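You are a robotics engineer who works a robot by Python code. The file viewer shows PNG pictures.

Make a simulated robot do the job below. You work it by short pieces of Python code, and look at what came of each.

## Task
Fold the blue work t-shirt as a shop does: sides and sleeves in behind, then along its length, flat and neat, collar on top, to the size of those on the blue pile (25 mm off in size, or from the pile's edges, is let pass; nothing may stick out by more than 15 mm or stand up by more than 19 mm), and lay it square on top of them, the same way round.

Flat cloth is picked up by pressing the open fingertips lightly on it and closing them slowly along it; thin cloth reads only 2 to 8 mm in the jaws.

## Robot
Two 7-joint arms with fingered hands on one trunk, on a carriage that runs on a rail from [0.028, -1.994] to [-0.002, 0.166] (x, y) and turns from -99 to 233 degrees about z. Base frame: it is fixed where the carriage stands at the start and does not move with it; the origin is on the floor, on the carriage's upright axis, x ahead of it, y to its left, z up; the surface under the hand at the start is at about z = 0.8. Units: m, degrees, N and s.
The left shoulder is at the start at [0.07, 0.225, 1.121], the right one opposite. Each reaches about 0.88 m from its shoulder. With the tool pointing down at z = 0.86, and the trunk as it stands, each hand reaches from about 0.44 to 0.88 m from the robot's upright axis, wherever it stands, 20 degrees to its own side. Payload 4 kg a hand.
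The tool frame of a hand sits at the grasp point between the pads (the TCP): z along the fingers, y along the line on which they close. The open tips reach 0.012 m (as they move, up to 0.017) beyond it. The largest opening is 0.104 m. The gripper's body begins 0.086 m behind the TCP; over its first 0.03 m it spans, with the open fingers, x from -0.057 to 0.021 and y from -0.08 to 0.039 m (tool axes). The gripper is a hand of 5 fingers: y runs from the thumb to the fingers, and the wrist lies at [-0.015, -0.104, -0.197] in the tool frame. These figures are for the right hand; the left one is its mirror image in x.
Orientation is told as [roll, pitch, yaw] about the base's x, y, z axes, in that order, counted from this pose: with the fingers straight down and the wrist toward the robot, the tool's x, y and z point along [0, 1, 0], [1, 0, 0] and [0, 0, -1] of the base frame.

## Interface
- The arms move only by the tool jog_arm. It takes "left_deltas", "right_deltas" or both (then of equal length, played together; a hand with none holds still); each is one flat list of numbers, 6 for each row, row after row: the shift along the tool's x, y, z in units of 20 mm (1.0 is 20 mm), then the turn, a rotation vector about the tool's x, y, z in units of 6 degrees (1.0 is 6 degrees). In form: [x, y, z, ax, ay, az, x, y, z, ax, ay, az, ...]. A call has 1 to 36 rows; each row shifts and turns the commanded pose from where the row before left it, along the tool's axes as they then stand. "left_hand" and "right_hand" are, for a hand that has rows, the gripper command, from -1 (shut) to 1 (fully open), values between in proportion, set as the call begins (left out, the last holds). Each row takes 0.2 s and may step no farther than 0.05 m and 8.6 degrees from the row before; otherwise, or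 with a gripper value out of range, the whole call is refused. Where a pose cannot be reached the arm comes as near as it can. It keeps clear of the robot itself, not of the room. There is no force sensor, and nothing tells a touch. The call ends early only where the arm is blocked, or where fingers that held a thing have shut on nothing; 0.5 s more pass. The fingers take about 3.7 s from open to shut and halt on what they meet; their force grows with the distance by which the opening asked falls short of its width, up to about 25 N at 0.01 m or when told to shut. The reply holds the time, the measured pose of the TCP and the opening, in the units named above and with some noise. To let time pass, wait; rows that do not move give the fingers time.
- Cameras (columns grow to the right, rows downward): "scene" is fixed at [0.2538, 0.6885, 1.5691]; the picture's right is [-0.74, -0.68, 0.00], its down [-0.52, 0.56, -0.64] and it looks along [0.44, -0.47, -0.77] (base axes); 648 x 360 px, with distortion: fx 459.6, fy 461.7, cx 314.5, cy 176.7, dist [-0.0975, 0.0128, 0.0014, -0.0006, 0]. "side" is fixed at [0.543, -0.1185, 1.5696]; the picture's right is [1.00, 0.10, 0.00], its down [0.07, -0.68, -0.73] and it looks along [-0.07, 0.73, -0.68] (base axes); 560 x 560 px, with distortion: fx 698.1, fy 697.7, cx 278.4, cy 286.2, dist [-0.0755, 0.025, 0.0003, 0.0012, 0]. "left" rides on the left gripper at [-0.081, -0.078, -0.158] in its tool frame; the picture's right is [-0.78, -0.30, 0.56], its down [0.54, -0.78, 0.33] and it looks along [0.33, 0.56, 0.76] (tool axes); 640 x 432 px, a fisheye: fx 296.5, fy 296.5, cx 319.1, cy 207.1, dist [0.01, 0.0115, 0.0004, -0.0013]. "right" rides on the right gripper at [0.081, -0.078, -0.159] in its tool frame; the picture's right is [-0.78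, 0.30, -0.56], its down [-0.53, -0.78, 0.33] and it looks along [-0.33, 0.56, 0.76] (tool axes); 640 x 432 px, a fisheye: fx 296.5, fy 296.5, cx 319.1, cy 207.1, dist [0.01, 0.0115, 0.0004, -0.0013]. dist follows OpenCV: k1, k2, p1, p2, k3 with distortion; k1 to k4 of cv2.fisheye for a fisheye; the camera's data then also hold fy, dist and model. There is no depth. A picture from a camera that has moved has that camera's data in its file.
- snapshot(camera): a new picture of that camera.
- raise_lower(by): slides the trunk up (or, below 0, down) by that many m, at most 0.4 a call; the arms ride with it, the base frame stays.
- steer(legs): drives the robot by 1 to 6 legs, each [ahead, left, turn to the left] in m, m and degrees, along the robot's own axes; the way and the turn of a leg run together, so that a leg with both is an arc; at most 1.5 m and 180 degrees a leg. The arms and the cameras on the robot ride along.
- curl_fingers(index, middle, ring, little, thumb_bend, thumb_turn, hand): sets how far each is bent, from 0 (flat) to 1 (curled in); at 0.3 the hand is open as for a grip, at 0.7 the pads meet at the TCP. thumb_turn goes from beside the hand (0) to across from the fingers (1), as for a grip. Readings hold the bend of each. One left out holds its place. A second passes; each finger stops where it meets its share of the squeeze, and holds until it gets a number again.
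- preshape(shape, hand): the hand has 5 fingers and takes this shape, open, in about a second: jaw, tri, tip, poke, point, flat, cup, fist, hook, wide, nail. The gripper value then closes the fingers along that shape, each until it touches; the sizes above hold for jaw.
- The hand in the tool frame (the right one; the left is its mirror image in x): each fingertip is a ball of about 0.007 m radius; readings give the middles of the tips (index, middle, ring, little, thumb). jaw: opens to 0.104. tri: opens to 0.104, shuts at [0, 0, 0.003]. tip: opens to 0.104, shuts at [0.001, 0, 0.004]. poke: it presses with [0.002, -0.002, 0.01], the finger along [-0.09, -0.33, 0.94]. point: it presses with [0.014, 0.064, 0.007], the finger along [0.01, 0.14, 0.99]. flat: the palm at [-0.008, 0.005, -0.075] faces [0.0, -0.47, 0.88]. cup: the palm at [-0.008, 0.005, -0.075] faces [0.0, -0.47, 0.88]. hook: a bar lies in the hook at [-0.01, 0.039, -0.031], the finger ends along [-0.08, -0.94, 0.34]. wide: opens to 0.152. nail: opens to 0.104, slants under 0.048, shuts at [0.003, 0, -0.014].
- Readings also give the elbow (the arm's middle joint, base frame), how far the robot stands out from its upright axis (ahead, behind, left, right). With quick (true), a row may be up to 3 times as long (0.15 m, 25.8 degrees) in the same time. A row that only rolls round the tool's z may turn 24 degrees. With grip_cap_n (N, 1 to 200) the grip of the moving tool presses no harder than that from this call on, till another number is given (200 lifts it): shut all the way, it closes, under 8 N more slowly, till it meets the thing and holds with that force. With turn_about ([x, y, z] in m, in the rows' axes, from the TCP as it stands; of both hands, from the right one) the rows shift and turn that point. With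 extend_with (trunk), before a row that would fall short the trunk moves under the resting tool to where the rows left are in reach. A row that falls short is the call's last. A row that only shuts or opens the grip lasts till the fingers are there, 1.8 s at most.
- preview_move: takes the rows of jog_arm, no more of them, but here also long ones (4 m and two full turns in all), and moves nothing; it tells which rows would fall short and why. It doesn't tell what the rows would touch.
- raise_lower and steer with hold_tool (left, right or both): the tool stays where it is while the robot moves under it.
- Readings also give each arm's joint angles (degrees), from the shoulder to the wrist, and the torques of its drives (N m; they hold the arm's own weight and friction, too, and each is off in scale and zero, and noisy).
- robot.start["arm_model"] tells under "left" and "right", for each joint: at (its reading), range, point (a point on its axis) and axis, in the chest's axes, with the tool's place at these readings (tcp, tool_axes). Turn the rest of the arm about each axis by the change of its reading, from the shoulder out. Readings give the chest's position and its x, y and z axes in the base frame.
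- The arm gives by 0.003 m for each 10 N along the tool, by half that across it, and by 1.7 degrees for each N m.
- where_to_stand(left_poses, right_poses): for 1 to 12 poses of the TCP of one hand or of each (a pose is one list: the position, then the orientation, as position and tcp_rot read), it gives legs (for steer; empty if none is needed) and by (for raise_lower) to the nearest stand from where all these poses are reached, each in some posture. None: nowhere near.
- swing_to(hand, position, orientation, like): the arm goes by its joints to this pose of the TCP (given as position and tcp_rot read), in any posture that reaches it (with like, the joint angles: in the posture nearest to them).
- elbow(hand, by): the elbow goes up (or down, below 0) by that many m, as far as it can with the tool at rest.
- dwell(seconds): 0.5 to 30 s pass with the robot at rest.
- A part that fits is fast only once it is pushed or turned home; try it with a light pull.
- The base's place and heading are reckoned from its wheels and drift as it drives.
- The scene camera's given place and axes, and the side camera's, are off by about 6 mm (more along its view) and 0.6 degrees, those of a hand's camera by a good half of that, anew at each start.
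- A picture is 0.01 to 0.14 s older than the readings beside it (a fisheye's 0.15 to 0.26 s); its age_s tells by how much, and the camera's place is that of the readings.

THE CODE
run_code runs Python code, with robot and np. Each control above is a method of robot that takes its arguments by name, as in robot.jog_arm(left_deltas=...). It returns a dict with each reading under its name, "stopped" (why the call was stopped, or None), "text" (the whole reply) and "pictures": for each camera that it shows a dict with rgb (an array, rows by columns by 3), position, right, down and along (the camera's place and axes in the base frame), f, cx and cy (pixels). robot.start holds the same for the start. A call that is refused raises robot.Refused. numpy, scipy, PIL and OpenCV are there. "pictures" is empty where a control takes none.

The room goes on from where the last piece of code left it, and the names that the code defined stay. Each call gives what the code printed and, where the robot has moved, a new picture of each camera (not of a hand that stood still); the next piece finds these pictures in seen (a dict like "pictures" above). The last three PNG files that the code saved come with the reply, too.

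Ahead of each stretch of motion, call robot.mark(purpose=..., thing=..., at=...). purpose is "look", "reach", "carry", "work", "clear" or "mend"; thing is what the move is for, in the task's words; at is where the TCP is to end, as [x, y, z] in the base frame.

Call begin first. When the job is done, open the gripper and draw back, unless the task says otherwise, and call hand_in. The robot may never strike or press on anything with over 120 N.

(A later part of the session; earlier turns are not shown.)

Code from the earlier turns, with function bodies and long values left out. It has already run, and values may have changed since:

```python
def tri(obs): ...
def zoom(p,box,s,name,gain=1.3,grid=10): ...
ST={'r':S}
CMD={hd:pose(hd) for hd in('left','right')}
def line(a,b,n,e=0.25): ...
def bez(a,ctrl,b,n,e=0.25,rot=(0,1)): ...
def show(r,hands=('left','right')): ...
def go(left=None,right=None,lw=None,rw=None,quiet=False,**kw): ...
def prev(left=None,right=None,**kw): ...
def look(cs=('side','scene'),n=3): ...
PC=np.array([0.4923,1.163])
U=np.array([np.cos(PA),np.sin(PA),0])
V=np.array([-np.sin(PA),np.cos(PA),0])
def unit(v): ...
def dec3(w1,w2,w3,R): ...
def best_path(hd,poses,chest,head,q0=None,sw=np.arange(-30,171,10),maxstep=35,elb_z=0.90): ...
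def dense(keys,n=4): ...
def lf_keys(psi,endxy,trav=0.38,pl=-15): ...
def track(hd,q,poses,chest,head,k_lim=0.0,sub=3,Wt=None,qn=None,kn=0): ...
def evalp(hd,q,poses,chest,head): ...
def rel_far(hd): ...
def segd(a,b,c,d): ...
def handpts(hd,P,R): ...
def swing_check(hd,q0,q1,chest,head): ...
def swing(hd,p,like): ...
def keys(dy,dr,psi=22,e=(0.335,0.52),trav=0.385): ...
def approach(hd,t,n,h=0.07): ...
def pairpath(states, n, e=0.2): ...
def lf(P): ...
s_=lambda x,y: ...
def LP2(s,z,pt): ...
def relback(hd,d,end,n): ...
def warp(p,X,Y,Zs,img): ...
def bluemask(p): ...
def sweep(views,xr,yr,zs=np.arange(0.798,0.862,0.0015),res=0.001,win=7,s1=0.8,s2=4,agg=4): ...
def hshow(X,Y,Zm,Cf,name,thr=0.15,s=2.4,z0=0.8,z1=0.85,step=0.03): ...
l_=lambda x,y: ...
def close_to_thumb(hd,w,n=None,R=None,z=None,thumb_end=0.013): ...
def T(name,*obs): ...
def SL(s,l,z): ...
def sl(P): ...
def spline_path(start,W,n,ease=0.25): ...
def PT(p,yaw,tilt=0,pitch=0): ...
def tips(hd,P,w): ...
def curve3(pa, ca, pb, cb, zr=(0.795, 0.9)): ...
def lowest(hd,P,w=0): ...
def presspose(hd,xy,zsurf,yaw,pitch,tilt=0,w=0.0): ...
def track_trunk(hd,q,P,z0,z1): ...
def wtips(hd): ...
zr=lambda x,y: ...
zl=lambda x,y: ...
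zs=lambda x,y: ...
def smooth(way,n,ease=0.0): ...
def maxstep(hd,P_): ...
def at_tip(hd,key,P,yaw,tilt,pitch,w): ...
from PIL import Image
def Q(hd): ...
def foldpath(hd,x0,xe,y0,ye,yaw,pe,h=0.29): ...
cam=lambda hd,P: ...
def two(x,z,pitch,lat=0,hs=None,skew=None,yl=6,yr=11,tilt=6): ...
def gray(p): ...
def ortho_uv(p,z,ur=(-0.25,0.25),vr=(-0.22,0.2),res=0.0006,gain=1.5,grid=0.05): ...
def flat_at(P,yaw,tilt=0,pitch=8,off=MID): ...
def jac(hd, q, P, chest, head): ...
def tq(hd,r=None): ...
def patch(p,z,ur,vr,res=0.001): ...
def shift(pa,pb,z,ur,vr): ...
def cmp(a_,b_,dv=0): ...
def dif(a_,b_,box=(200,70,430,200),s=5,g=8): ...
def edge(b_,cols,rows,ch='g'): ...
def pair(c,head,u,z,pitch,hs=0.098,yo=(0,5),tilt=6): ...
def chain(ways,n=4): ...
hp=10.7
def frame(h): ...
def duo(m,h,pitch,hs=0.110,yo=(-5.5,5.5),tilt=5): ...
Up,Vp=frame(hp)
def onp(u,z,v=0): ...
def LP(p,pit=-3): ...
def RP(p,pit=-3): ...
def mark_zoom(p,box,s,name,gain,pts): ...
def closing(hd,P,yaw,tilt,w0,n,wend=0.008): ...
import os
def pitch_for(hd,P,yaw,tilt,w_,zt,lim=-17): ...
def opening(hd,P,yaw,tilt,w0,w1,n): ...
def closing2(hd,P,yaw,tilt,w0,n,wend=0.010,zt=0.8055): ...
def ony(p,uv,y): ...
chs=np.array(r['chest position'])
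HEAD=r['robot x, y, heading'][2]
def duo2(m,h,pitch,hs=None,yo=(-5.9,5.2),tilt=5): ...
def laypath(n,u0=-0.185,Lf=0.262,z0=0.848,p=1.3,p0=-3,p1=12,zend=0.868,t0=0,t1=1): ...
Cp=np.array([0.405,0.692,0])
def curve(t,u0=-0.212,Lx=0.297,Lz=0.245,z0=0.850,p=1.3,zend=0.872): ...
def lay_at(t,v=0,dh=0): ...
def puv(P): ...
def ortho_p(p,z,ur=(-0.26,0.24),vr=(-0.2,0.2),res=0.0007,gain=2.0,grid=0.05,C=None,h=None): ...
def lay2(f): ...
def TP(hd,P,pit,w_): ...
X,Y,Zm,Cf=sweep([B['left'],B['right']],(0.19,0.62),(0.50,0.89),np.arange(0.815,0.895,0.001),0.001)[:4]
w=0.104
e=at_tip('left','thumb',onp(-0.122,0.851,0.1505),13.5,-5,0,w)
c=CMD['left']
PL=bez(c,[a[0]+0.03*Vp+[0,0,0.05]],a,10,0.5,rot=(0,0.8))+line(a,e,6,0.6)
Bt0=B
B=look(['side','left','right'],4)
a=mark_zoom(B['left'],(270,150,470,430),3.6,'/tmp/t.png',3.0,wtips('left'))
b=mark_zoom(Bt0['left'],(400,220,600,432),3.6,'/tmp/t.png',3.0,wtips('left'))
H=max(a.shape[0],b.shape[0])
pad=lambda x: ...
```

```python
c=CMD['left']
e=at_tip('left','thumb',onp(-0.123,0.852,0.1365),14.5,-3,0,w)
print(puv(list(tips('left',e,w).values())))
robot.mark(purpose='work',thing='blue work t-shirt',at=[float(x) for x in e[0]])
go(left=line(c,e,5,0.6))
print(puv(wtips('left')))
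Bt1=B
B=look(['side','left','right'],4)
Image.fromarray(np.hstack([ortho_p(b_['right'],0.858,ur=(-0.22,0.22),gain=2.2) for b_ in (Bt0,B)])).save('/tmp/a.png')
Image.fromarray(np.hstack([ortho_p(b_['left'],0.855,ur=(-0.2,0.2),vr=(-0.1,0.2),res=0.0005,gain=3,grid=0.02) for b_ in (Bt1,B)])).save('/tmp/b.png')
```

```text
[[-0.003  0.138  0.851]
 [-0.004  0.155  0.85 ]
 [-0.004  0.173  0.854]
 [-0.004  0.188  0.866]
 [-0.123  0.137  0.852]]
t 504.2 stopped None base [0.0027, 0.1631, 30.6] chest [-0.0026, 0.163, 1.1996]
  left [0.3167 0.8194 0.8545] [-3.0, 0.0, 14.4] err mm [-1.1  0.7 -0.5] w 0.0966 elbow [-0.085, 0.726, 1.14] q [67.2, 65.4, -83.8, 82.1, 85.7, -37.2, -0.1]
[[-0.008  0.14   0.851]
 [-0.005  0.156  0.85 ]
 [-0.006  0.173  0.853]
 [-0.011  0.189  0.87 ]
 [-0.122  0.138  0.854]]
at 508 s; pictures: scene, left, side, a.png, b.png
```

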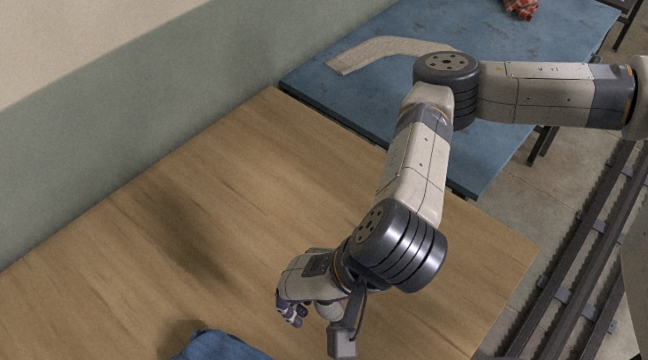

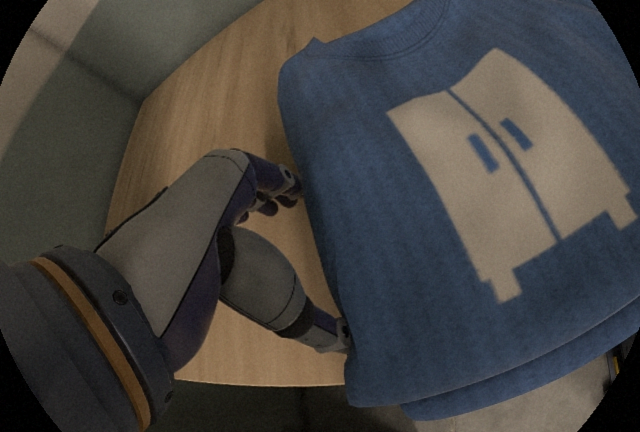

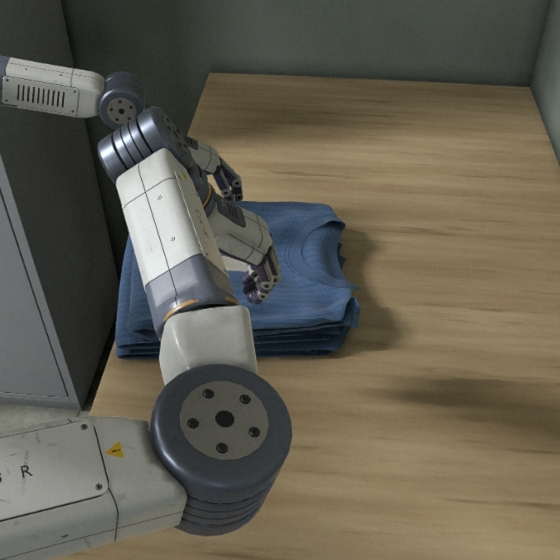

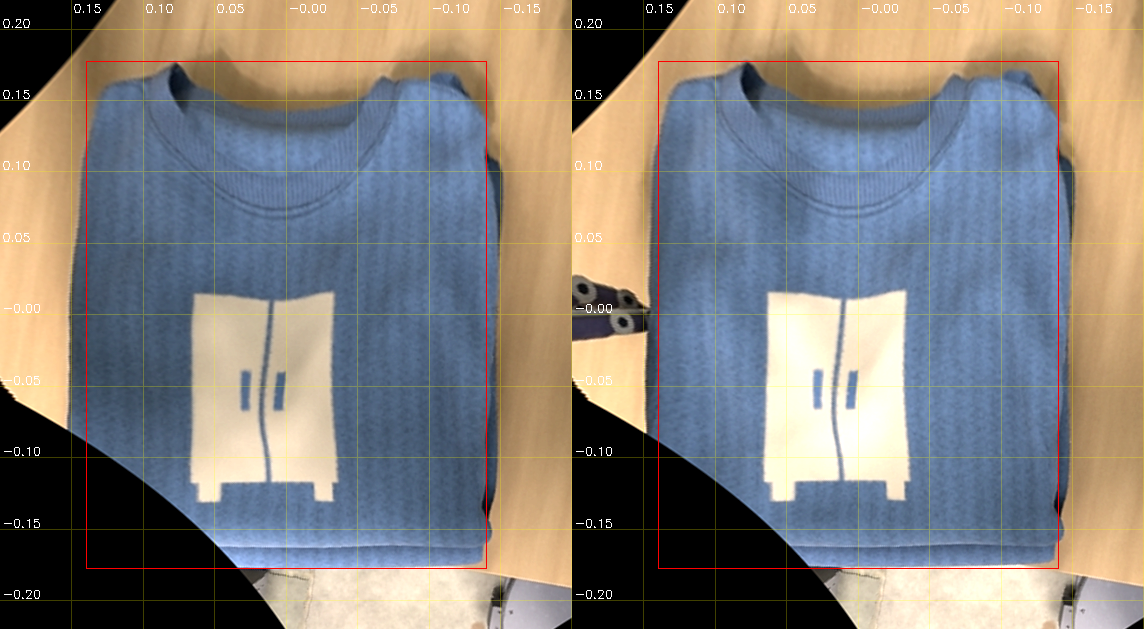

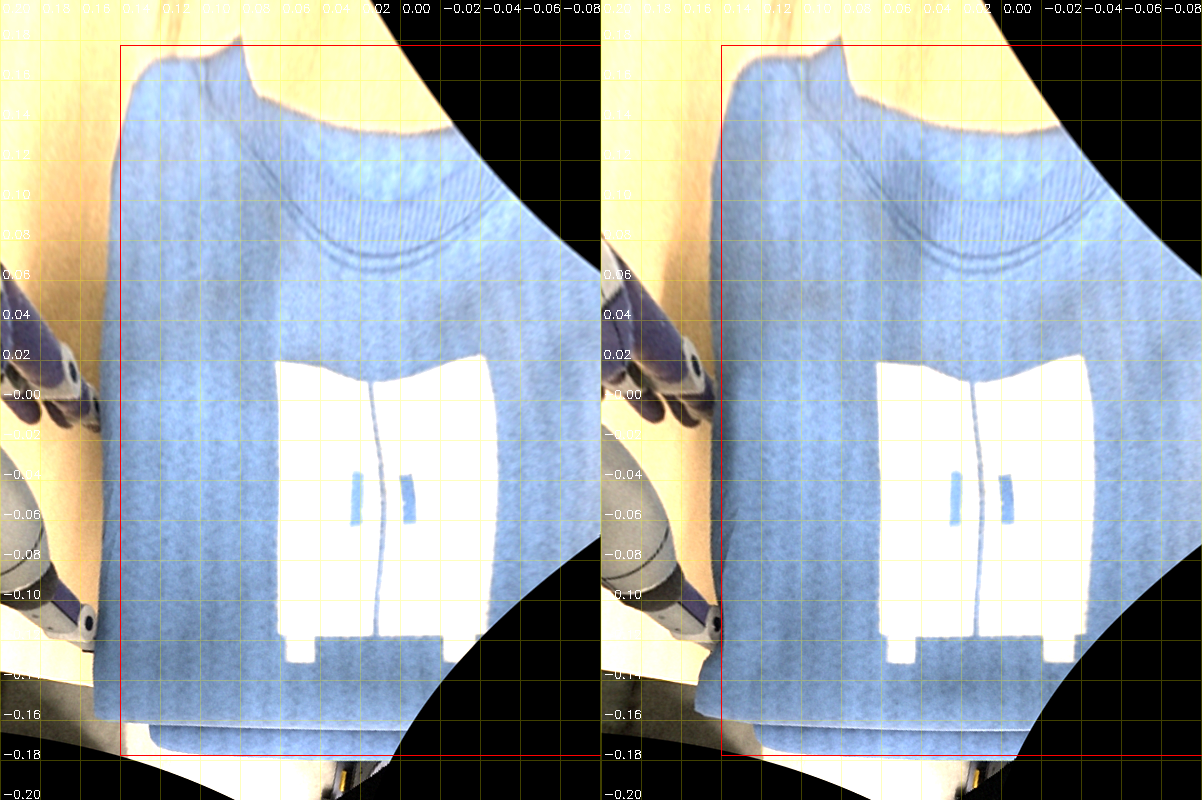

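```python
w2=0.05
def RF(p,pit=4): return at_tip('right','mid',p,20,3,pit,w2)
a=RF(onp(-0.122,0.872,-0.098)); b=RF(onp(-0.122,0.8515,-0.098)); e=RF(onp(-0.128,0.8515,-0.110))
print(puv(list(tips('right',b,w2).values())))
cr=CMD['right']; cl=CMD['left']
PRr=bez(cr,[a[0]+[0,-0.01,0.05]],a,9,0.3)+line(a,b,3,0.3)+line(b,e,4,0.5)
eL_=PT(onp(-0.03,0.985,0.19),6,-3,8)
PL=bez(cl,[cl[0]+0.05*Vp+[0,0,0.01]],eL_,10,0.6)+[eL_]*6
print(maxstep('right',PRr),maxstep('left',PL),prev(PL,PRr)[:200])
robot.mark(purpose='work',thing='blue work t-shirt',at=[float(x) for x in e[0]])
go(left=PL,right=PRr,rw=w2)
print(puv(wtips('right')))
B=look(['side','left'],4)
Image.fromarray(np.hstack([ortho_p(b_['left'],0.855,ur=(-0.2,0.2),vr=(-0.18,0.2),res=0.0006,gain=3,grid=0.02) for b_ in (Bt0,B)])).save('/tmp/b.png')
```

```text
[[-0.125 -0.081  0.852]
 [-0.122 -0.098  0.852]
 [-0.118 -0.115  0.854]
 [-0.114 -0.13   0.867]
 [-0.189 -0.098  0.858]]
(np.float64(0.02941656709134332), np.float64(0.6423854327597094)) (np.float64(0.024779451370942493), np.float64(1.8914532192911153)) every row is in reach
t 514.5 stopped None base [0.0027, 0.1631, 30.6] chest [-0.0029, 0.163, 1.1997]
  left [0.3384 0.8741 0.984 ] [-3.1, 7.8, 5.8] err mm [-1.8  1.  -1. ] w 0.0966 elbow [-0.017, 0.73, 1.18] q [83.8, 55.5, -79.9, 59.9, 98.0, -66.3, -22.3]
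  right [0.2661 0.5622 0.8606] [3.3, 3.3, 20.0] err mm [-0.1  2.8  2.3] w 0.0503 elbow [0.378, 0.248, 1.077] q [68.1, -14.2, -94.6, 83.6, 36.1, -97.2, 109.3]
[[-0.13  -0.091  0.855]
 [-0.127 -0.107  0.854]
 [-0.124 -0.122  0.857]
 [-0.12  -0.14   0.868]
 [-0.193 -0.107  0.859]]
at 517 s; pictures: scene, right, left, side, b.png
```

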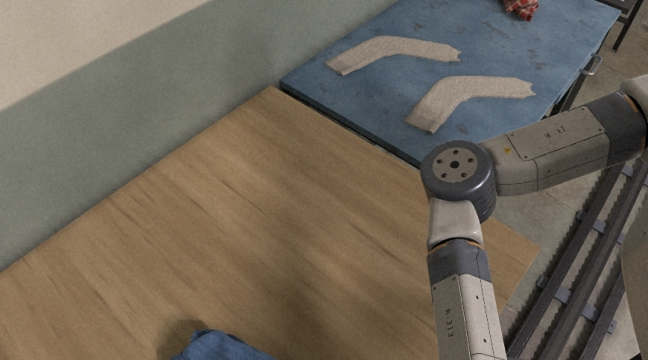

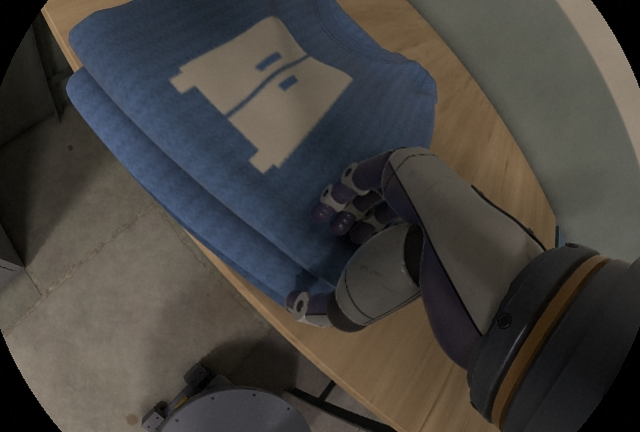

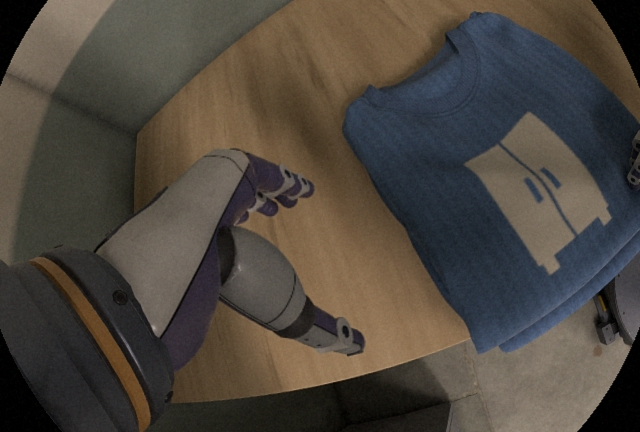

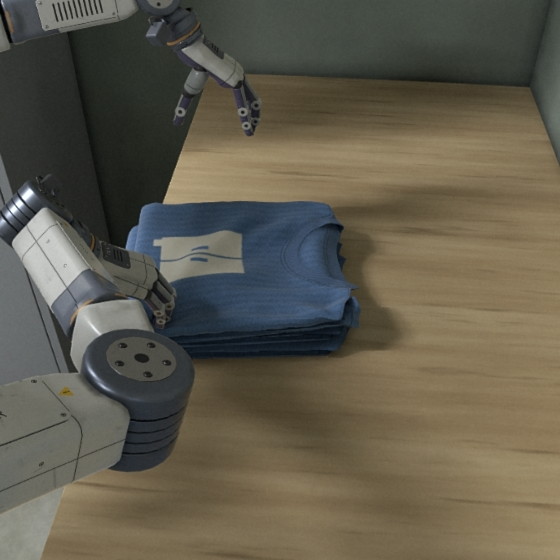

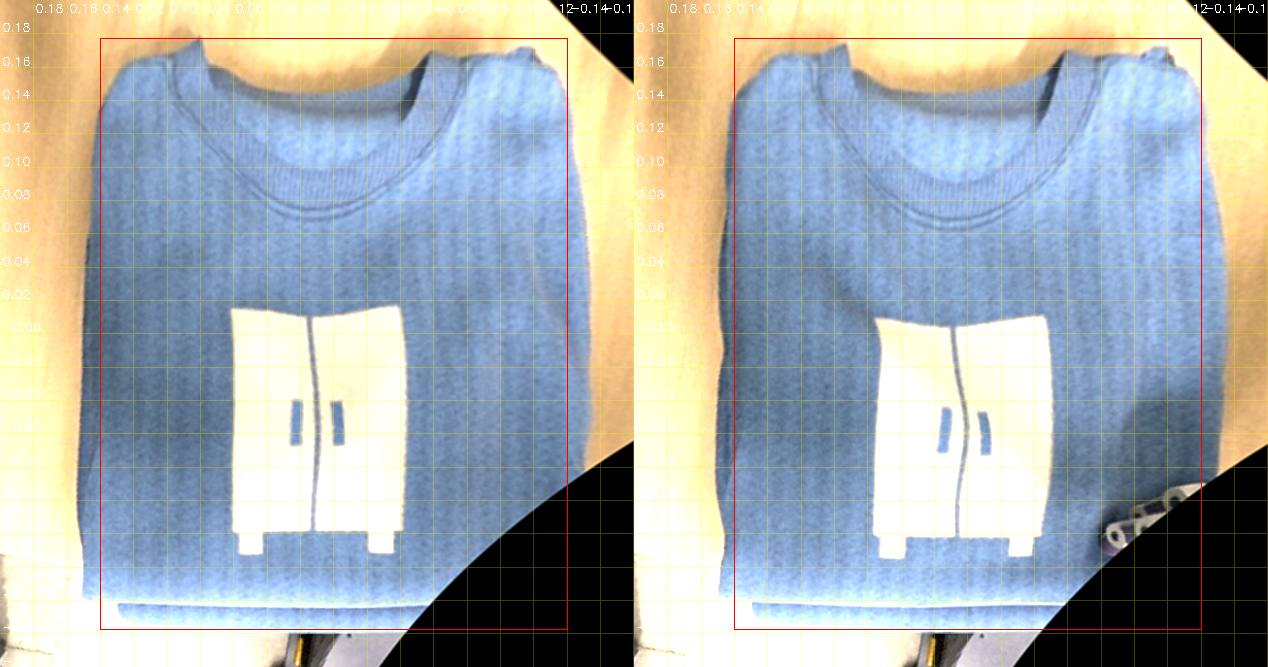

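```python
def LF(p,pit=4): return at_tip('left','mid',p,6,-3,pit,w2)
a=LF(onp(-0.122,0.874,0.116)); b=LF(onp(-0.122,0.852,0.116)); e=LF(onp(-0.126,0.852,0.1055))
print(puv(list(tips('left',b,w2).values())),np.linalg.norm(cam('left',e)-cam('right',CMD['right'])))
cl=CMD['left']
PL=bez(cl,[a[0]+[0,0.01,0.05]],a,9,0.3)+line(a,b,3,0.3)+line(b,e,4,0.5)
print(maxstep('left',PL),prev(PL,None)[:200])
robot.mark(purpose='work',thing='blue work t-shirt',at=[float(x) for x in e[0]])
go(left=PL,lw=w2)
print(puv(wtips('left')))
cl,cr=CMD['left'],CMD['right']
eL_=PT(onp(-0.03,0.985,0.19),6,-3,8); eR_=PT(onp(-0.02,0.985,-0.19),18,3,8)
PL=bez(cl,[cl[0]+[0,0,0.08]],eL_,10,0.8,rot=(0.2,1)); PRr=bez(cr,[cr[0]+[0,0,0.08]],eR_,10,0.8,rot=(0.2,1))
print(maxstep('left',PL),prev(PL,PRr)[:200])
robot.mark(purpose='clear',thing='blue work t-shirt',at=[float(x) for x in PL[-1][0]])
go(left=PL,right=PRr)
B=look(['side','scene','left','right'],6)
Image.fromarray(np.hstack([ortho_p(B[k],0.858,ur=(-0.22,0.22),gain=g,res=0.0006) for k,g in (('left',2.8),('right',2.2))])).save('/tmp/b.png')
X,Y,Zm,Cf=sweep([B['left'],B['right']],(0.19,0.62),(0.50,0.89),np.arange(0.815,0.895,0.001),0.001)[:4]
hshow(X,Y,Zm,Cf,'/tmp/a.png',s=2.6,z0=0.8355,z1=0.8855,step=0.02)
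```

```text
[[-0.123  0.099  0.853]
 [-0.122  0.116  0.852]
 [-0.119  0.133  0.855]
 [-0.116  0.148  0.867]
 [-0.188  0.11   0.858]] 0.0744144023179387
(np.float64(0.027033850944651917), np.float64(0.5745903383698668)) every row is in reach
t 523.2 stopped None base [0.0027, 0.1631, 30.6] chest [-0.0031, 0.1626, 1.1995]
  left [0.2306 0.7614 0.8613] [-2.8, 3.4, 6.2] err mm [-0.7  3.1  2.5] w 0.0503 elbow [-0.161, 0.715, 1.167] q [66.7, 79.1, -86.9, 100.9, 86.8, -38.1, -3.7]
[[-0.127  0.092  0.856]
 [-0.126  0.108  0.855]
 [-0.124  0.125  0.858]
 [-0.12   0.14   0.87 ]
 [-0.192  0.103  0.86 ]]
(np.float64(0.03410149205173), np.float64(0.7890173410404631)) every row is in reach
t 526.1 stopped None base [0.0028, 0.1631, 30.6] chest [-0.0025, 0.1629, 1.1996]
  left [0.339  0.8736 0.9848] [-3.0, 7.6, 5.9] err mm [-1.2  0.5 -0.2] w 0.0496 elbow [-0.018, 0.73, 1.18] q [83.6, 55.6, -79.6, 60.3, 97.7, -66.2, -22.0]
  right [0.4194 0.5026 0.9851] [3.0, 8.2, 18.2] err mm [-1.2  1.   0.1] w 0.0502 elbow [0.475, 0.159, 1.168] q [84.4, 7.3, -84.5, 92.6, 55.6, -95.5, 95.8]
at 526 s; pictures: scene, right, left, side, b.png, a.png
```

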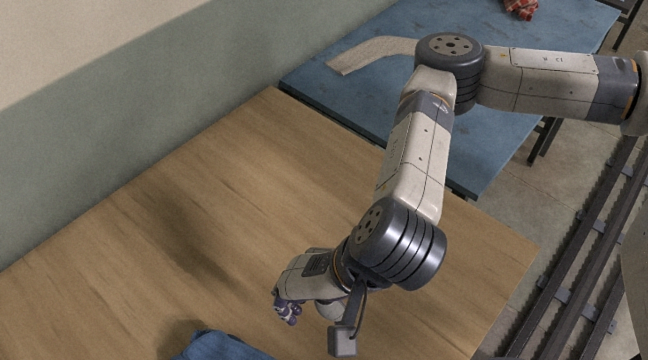

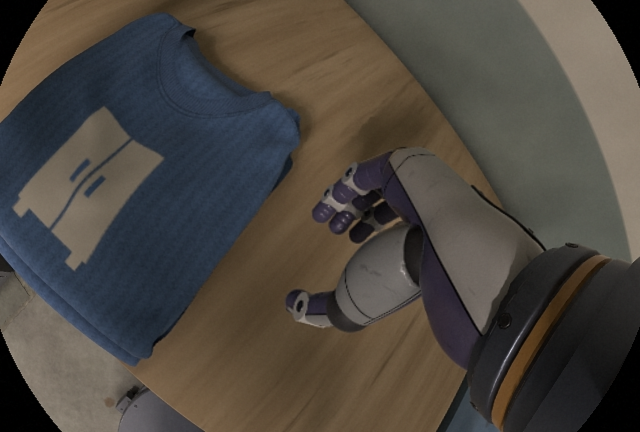

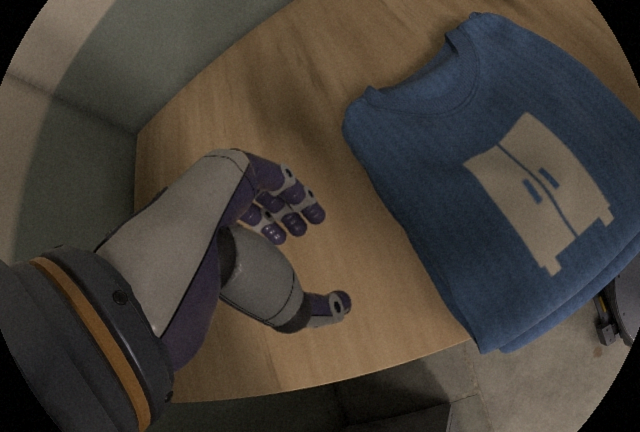

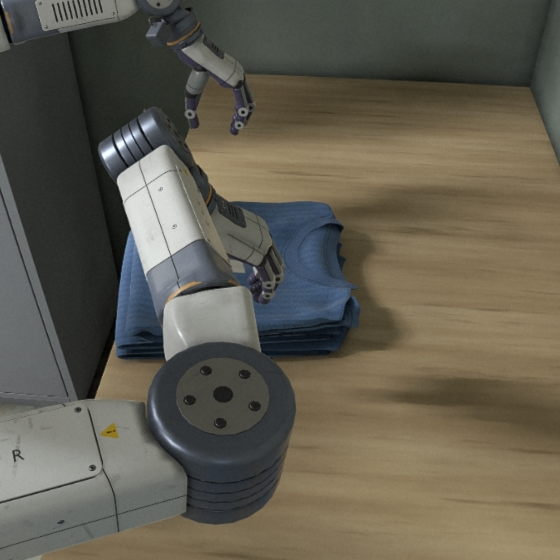

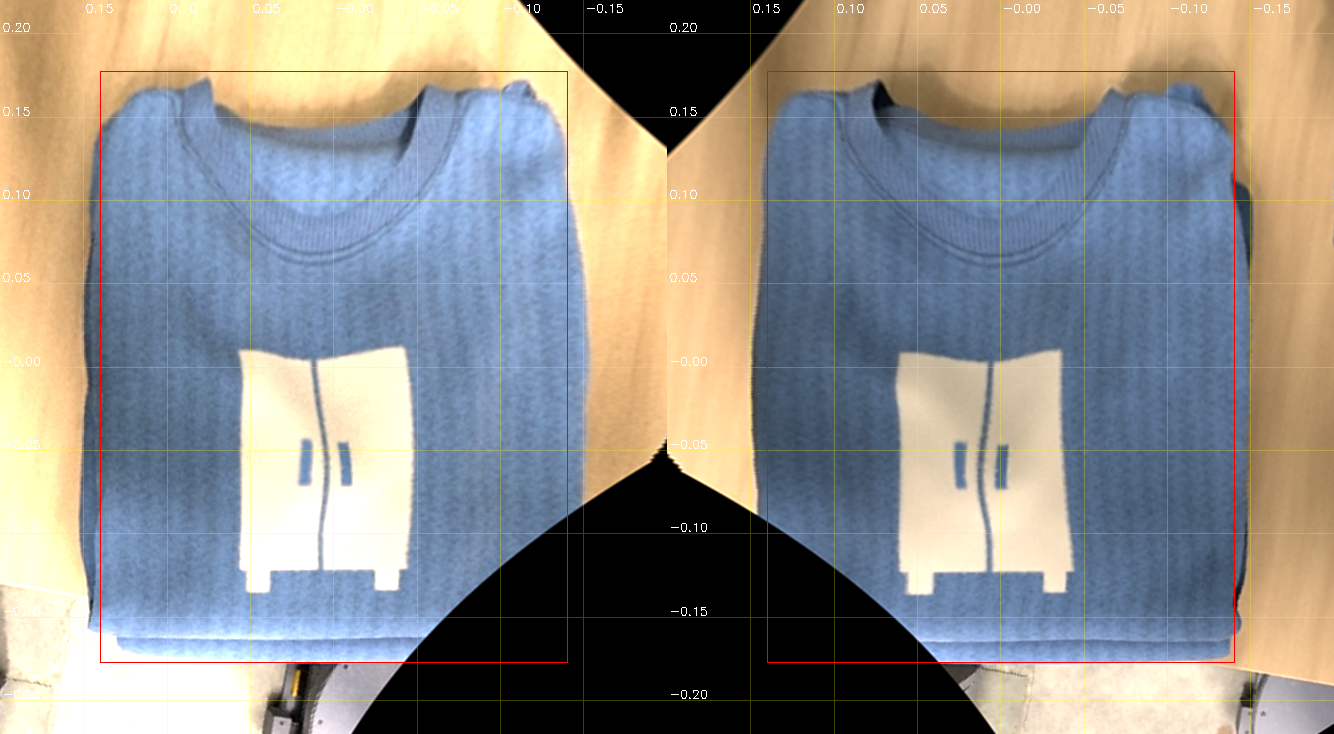

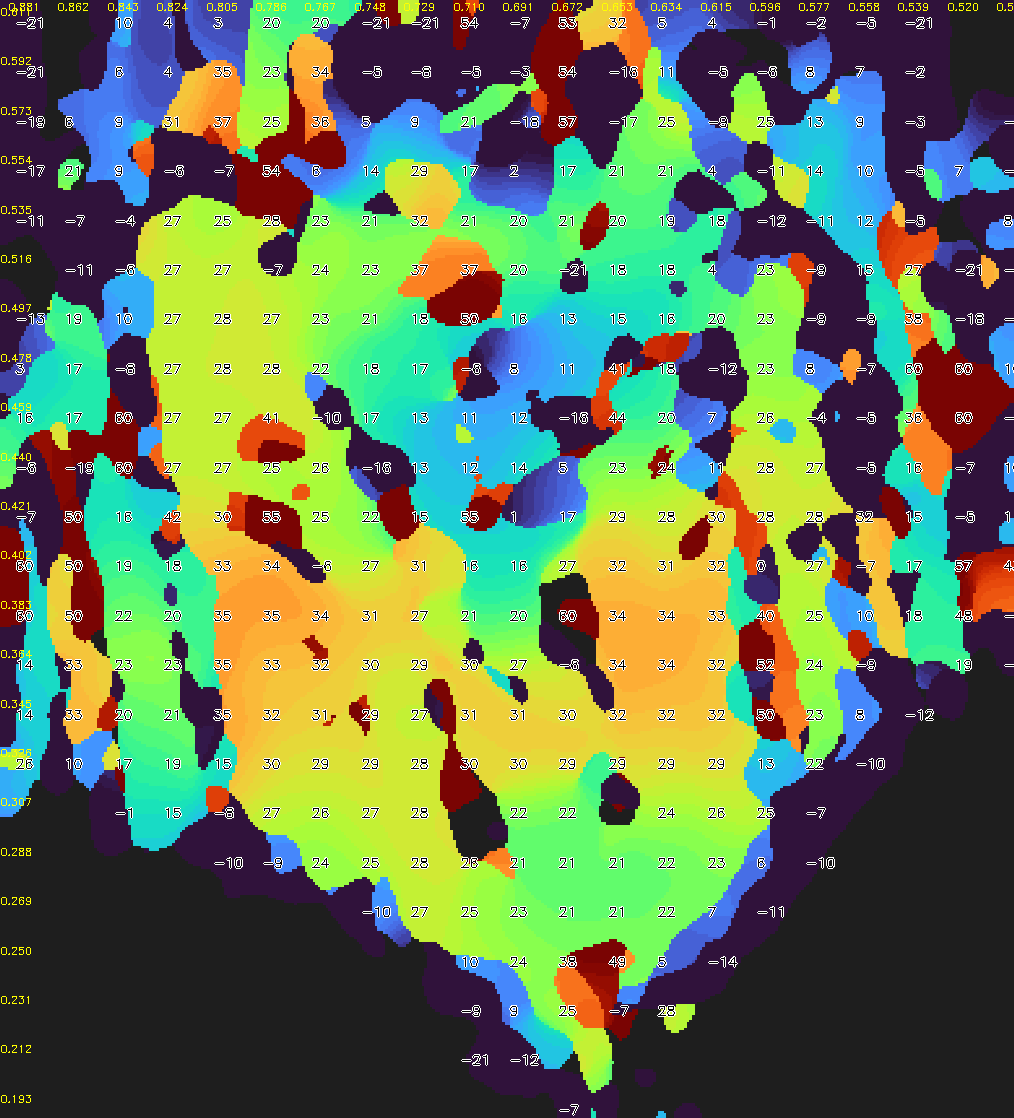

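```python
import inspect
print(Cp,hp,PC,U,V,HEAD,chs)
show(ST['r'])
print(ST['r']['text'])
```

```text
[0.405 0.692 0.   ] 10.7 [0.4923 1.163 ] [0.97514935 0.2215485  0.        ] [-0.2215485   0.97514935  0.        ] 30.6 [-0.002   0.1622  1.1998]
t 526.1 stopped None base [0.0028, 0.1631, 30.6] chest [-0.0025, 0.1629, 1.1996]
  left [0.339  0.8736 0.9848] [-3.0, 7.6, 5.9] err mm [-1.2  0.5 -0.2] w 0.0496 elbow [-0.018, 0.73, 1.18] q [83.6, 55.6, -79.6, 60.3, 97.7, -66.2, -22.0]
  right [0.4194 0.5026 0.9851] [3.0, 8.2, 18.2] err mm [-1.2  1.   0.1] w 0.0502 elbow [0.475, 0.159, 1.168] q [84.4, 7.3, -84.5, 92.6, 55.6, -95.5, 95.8]
time: 526.1
left_position: [0.339, 0.8736, 0.9848]
left_tcp_rot: [-3.0, 7.6, 5.9]
left_grip_width: 0.0496
left_shape: jaw
left_bend: [0.51, 0.51, 0.51, 0.51, 0.51, 1.0]
left_fingertips: [[-0.0058, 0.0314, 0.0043], [0.0103, 0.0322, 0.0043], [0.0276, 0.033, 0.0004], [0.0421, 0.0345, -0.0125], [-0.0004, -0.0331, 0.0031]]
left_joint angles: [83.6, 55.6, -79.6, 60.3, 97.7, -66.2, -22.0]
left_joint torques: [16.56, 1.9, 6.3, 0.3, 0.07, 0.46, 0.19]
left_elbow: [-0.018, 0.73, 1.18]
right_position: [0.4194, 0.5026, 0.9851]
right_tcp_rot: [3.0, 8.2, 18.2]
right_grip_width: 0.0502
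right_shape: jaw
right_bend: [0.51, 0.51, 0.51, 0.51, 0.51, 1.0]
right_fingertips: [[0.0059, 0.0319, 0.0039], [-0.0108, 0.0317, 0.0035], [-0.0269, 0.0331, -0.0006], [-0.0433, 0.0336, -0.0117], [-0.0002, -0.0331, 0.0033]]
right_joint angles: [84.4, 7.3, -84.5, 92.6, 55.6, -95.5, 95.8]
right_joint torques: [19.06, -1.44, 7.41, -0.18, -0.48, 0.0, 0.01]
right_elbow: [0.475, 0.159, 1.168]
left joints allow a turn about the tool's z of: [30.0, -140.0]
right joints allow a turn about the tool's z of: [90.0, -180.0]
trunk travel left (down, up): [-0.695, 0.245]
robot x, y, heading: [0.0028, 0.1631, 30.6]
stands out: [0.73, 1.3, 0.56, 2.12]
chest position: [-0.0025, 0.1629, 1.1996]
chest axes: [[0.8587, 0.5125, 0.0], [-0.5125, 0.8587, 0.0001], [0.0001, -0.0001, 1.0]]
at 526 s; pictures: none, as the robot has not moved
```

```python
B=look(('side','scene','left','right'),2)
from PIL import Image
print(B.keys())
Image.fromarray(np.clip(B['scene']['rgb'],0,255).astype(np.uint8)).resize((1296,720),Image.LANCZOS).save('scene_now.png')
Image.fromarray(np.clip(B['side']['rgb'],0,255).astype(np.uint8)).resize((1120,1120),Image.LANCZOS).save('side_now.png')
a=np.concatenate([np.clip(B['left']['rgb'],0,255).astype(np.uint8),np.clip(B['right']['rgb'],0,255).astype(np.uint8)],axis=0)
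Image.fromarray(a).resize((960,1296),Image.LANCZOS).save('hands_now.png')
```

```text
dict_keys(['side', 'scene', 'left', 'right'])
at 526 s; pictures: scene_now.png, side_now.png, hands_now.png
```

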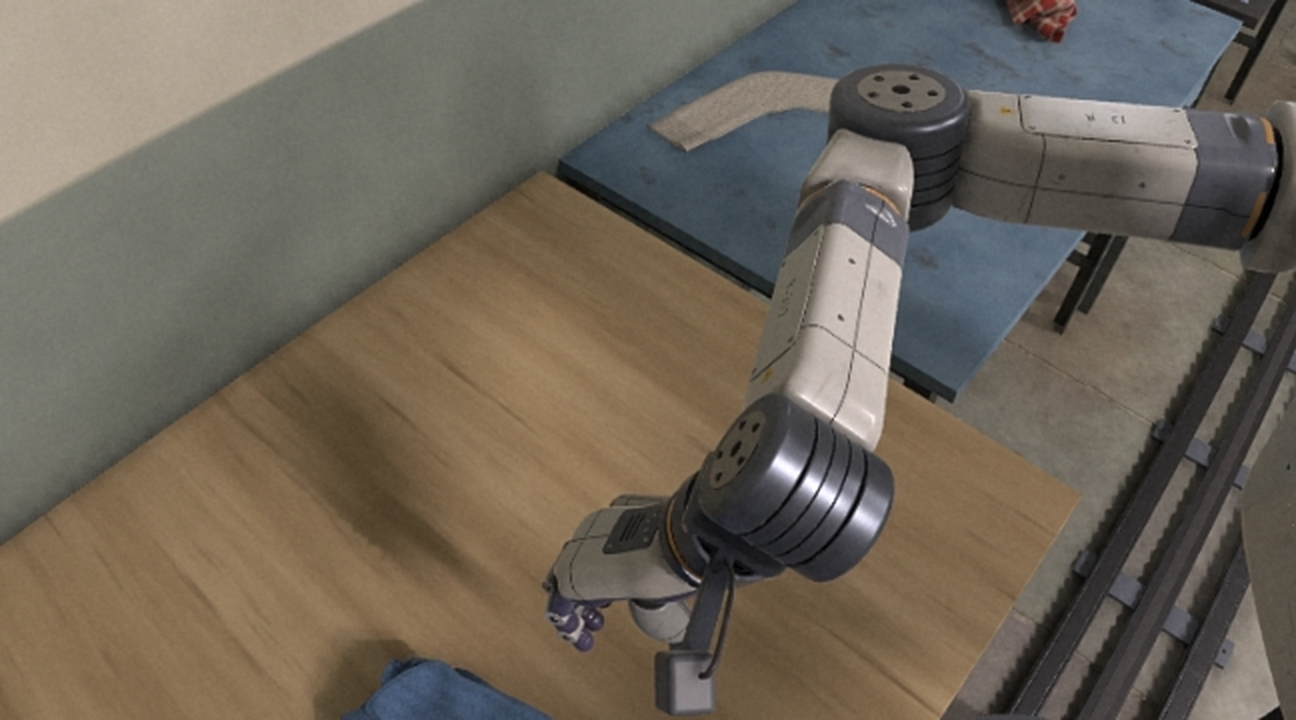

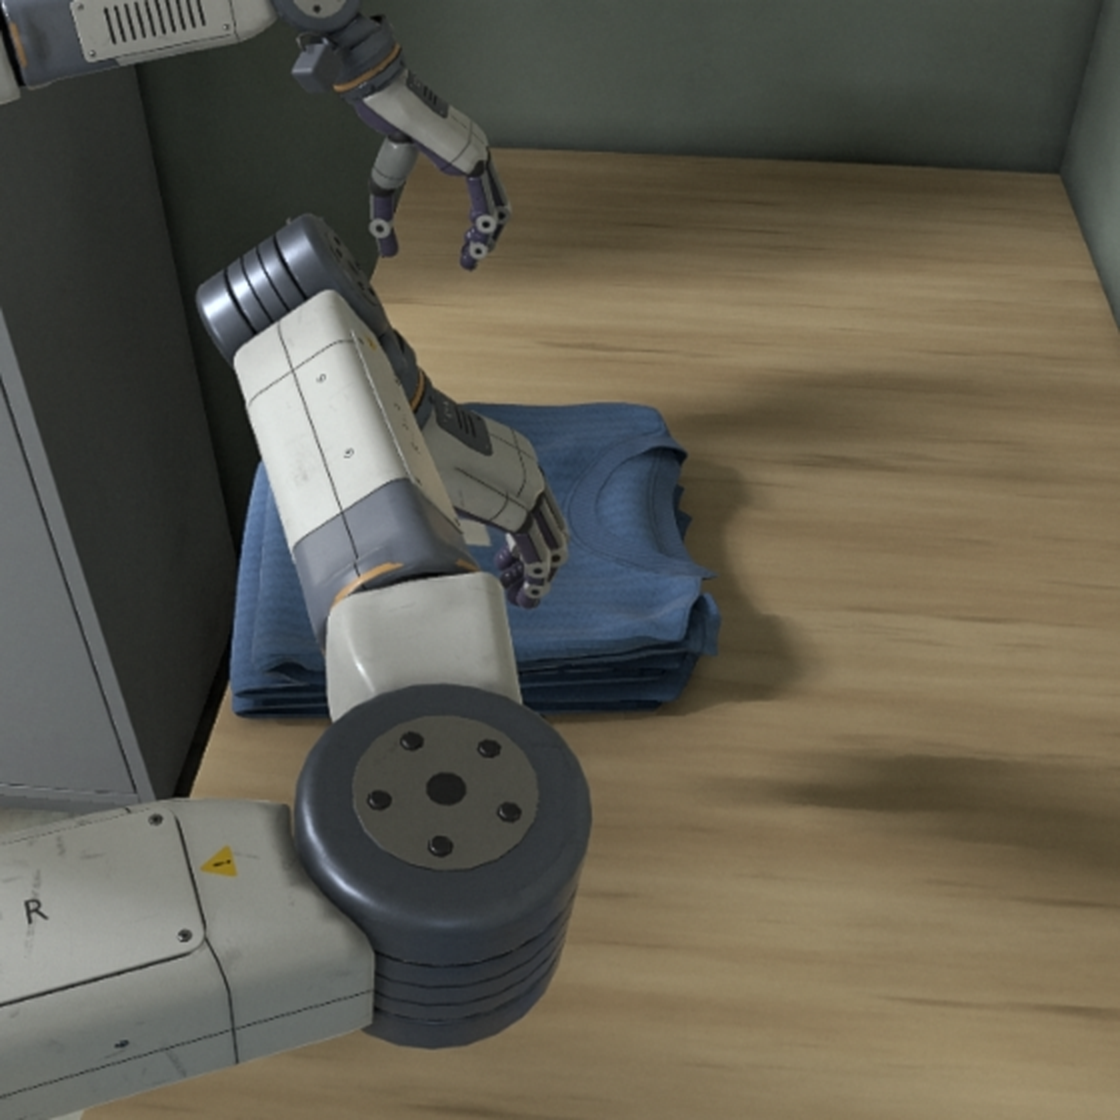

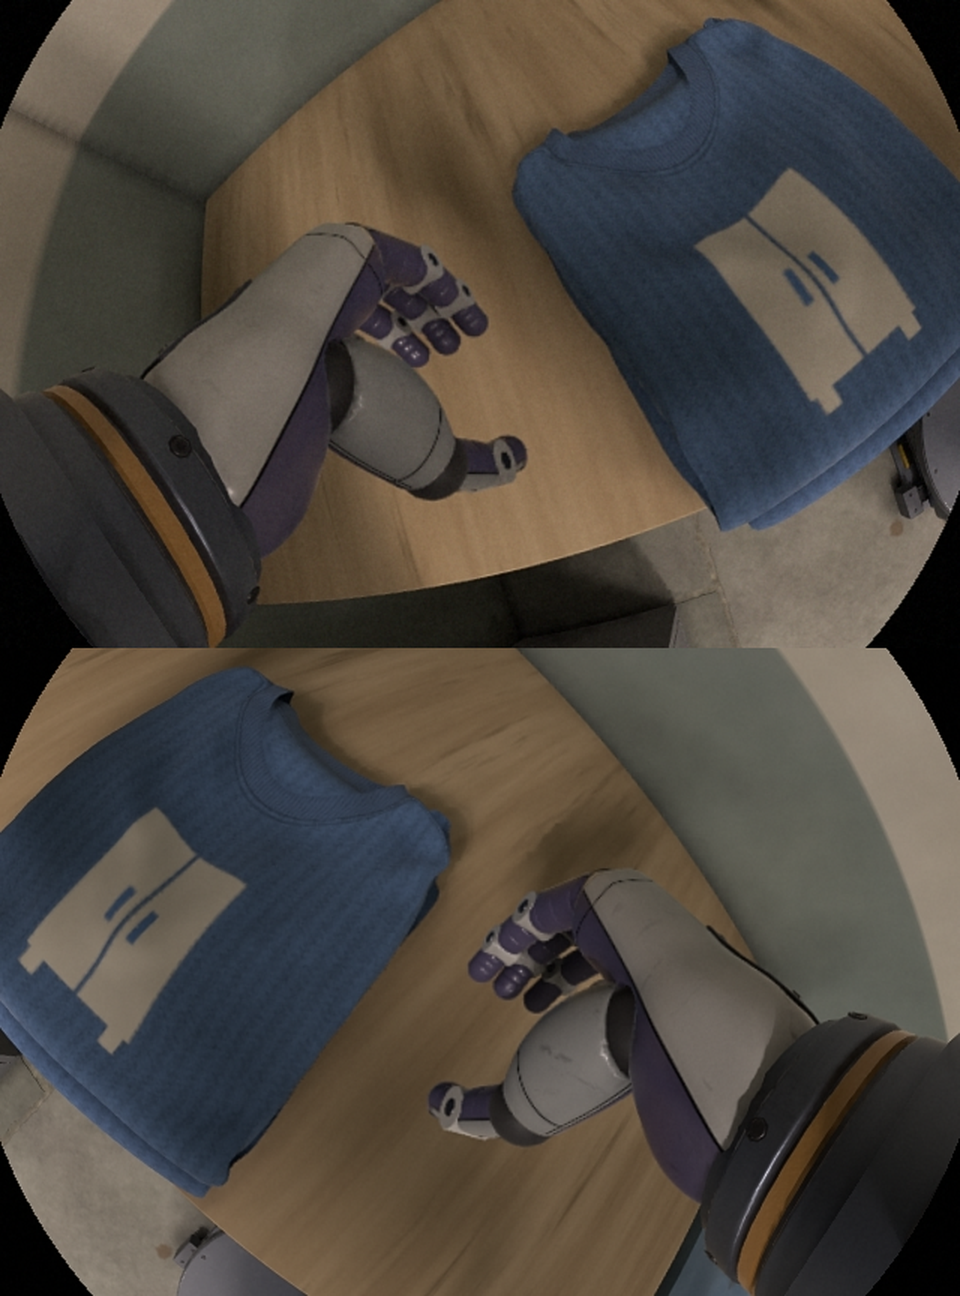

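```python
B=look(('side','scene','left','right'),6)
zoom(B['side'],(300,260,380,370),10,'z1.png',gain=1.8)
zoom(B['right'],(240,70,330,190),9,'z2.png',gain=2.0)
zoom(B['scene'],(160,315,280,360),10,'z3.png',gain=2.0)
```

```text
at 526 s; pictures: z1.png, z2.png, z3.png
```

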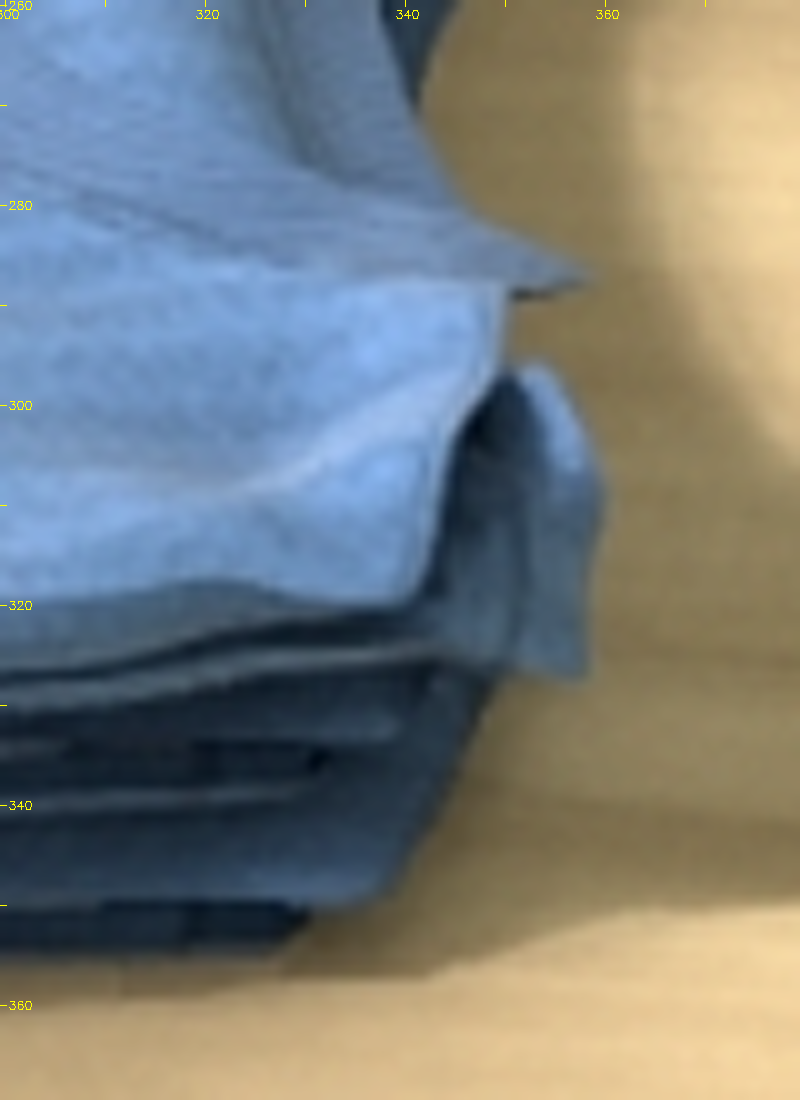

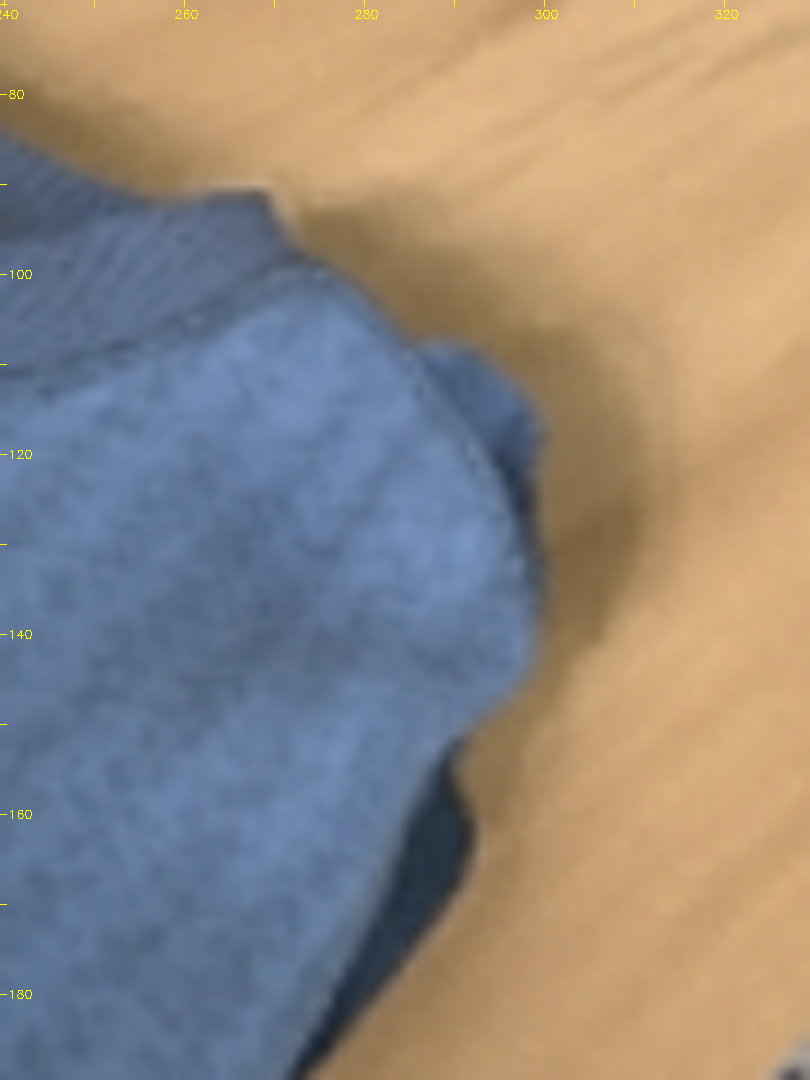

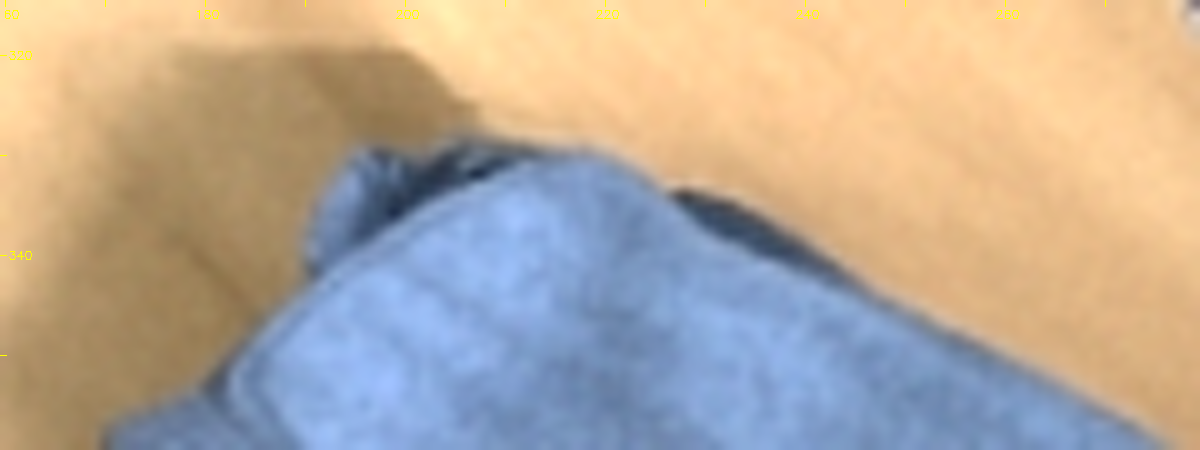

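```python
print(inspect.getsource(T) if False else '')
def TT(name,*obs):
    P=T(name,*obs)
    try:
        print('   puv',np.round(puv(P),4))
    except Exception as e: print(e,P)
    return P
h1=TT('flap top',('side',(353.5,296.5)),('right',(289,107.5)),('scene',(190,340)))
h2=TT('flap mid',('side',(359.5,308)),('right',(300,117)),('scene',(196,329.5)))
h3=TT('flap corner',('side',(358.5,327)),('right',(300.5,136)),('scene',(206,328)))
s1=TT('shoulder corner',('side',(340.5,319.5)),('right',(298,144)),('scene',(218,330)))
s2=TT('neck pt',('side',(350,288.5)),('right',(273,97.5)),('scene',(180,353)))
s3=TT('collar tip',('side',(359,287)),('right',(268.5,90.5)),('scene',(169.5,357.5)))
for k in ['side','right','scene']:
    print(k,B[k]['position'])
```

```text
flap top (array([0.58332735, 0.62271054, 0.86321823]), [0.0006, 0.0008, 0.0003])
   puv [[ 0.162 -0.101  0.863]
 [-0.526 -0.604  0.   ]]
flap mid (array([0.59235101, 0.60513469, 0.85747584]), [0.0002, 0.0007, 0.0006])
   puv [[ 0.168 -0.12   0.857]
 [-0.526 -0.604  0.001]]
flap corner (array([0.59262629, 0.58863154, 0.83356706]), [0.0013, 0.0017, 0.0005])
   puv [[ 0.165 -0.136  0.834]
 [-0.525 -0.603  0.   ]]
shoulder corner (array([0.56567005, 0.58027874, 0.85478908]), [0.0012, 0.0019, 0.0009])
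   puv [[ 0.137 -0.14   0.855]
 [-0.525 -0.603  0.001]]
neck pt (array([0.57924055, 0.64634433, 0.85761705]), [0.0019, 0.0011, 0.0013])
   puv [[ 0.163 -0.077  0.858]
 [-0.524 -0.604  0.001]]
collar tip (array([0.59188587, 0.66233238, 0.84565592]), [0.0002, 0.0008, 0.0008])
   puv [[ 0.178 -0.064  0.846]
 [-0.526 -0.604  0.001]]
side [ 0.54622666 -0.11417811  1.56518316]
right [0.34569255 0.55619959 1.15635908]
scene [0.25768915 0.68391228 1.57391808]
at 526 s; pictures: none, as the robot has not moved
```

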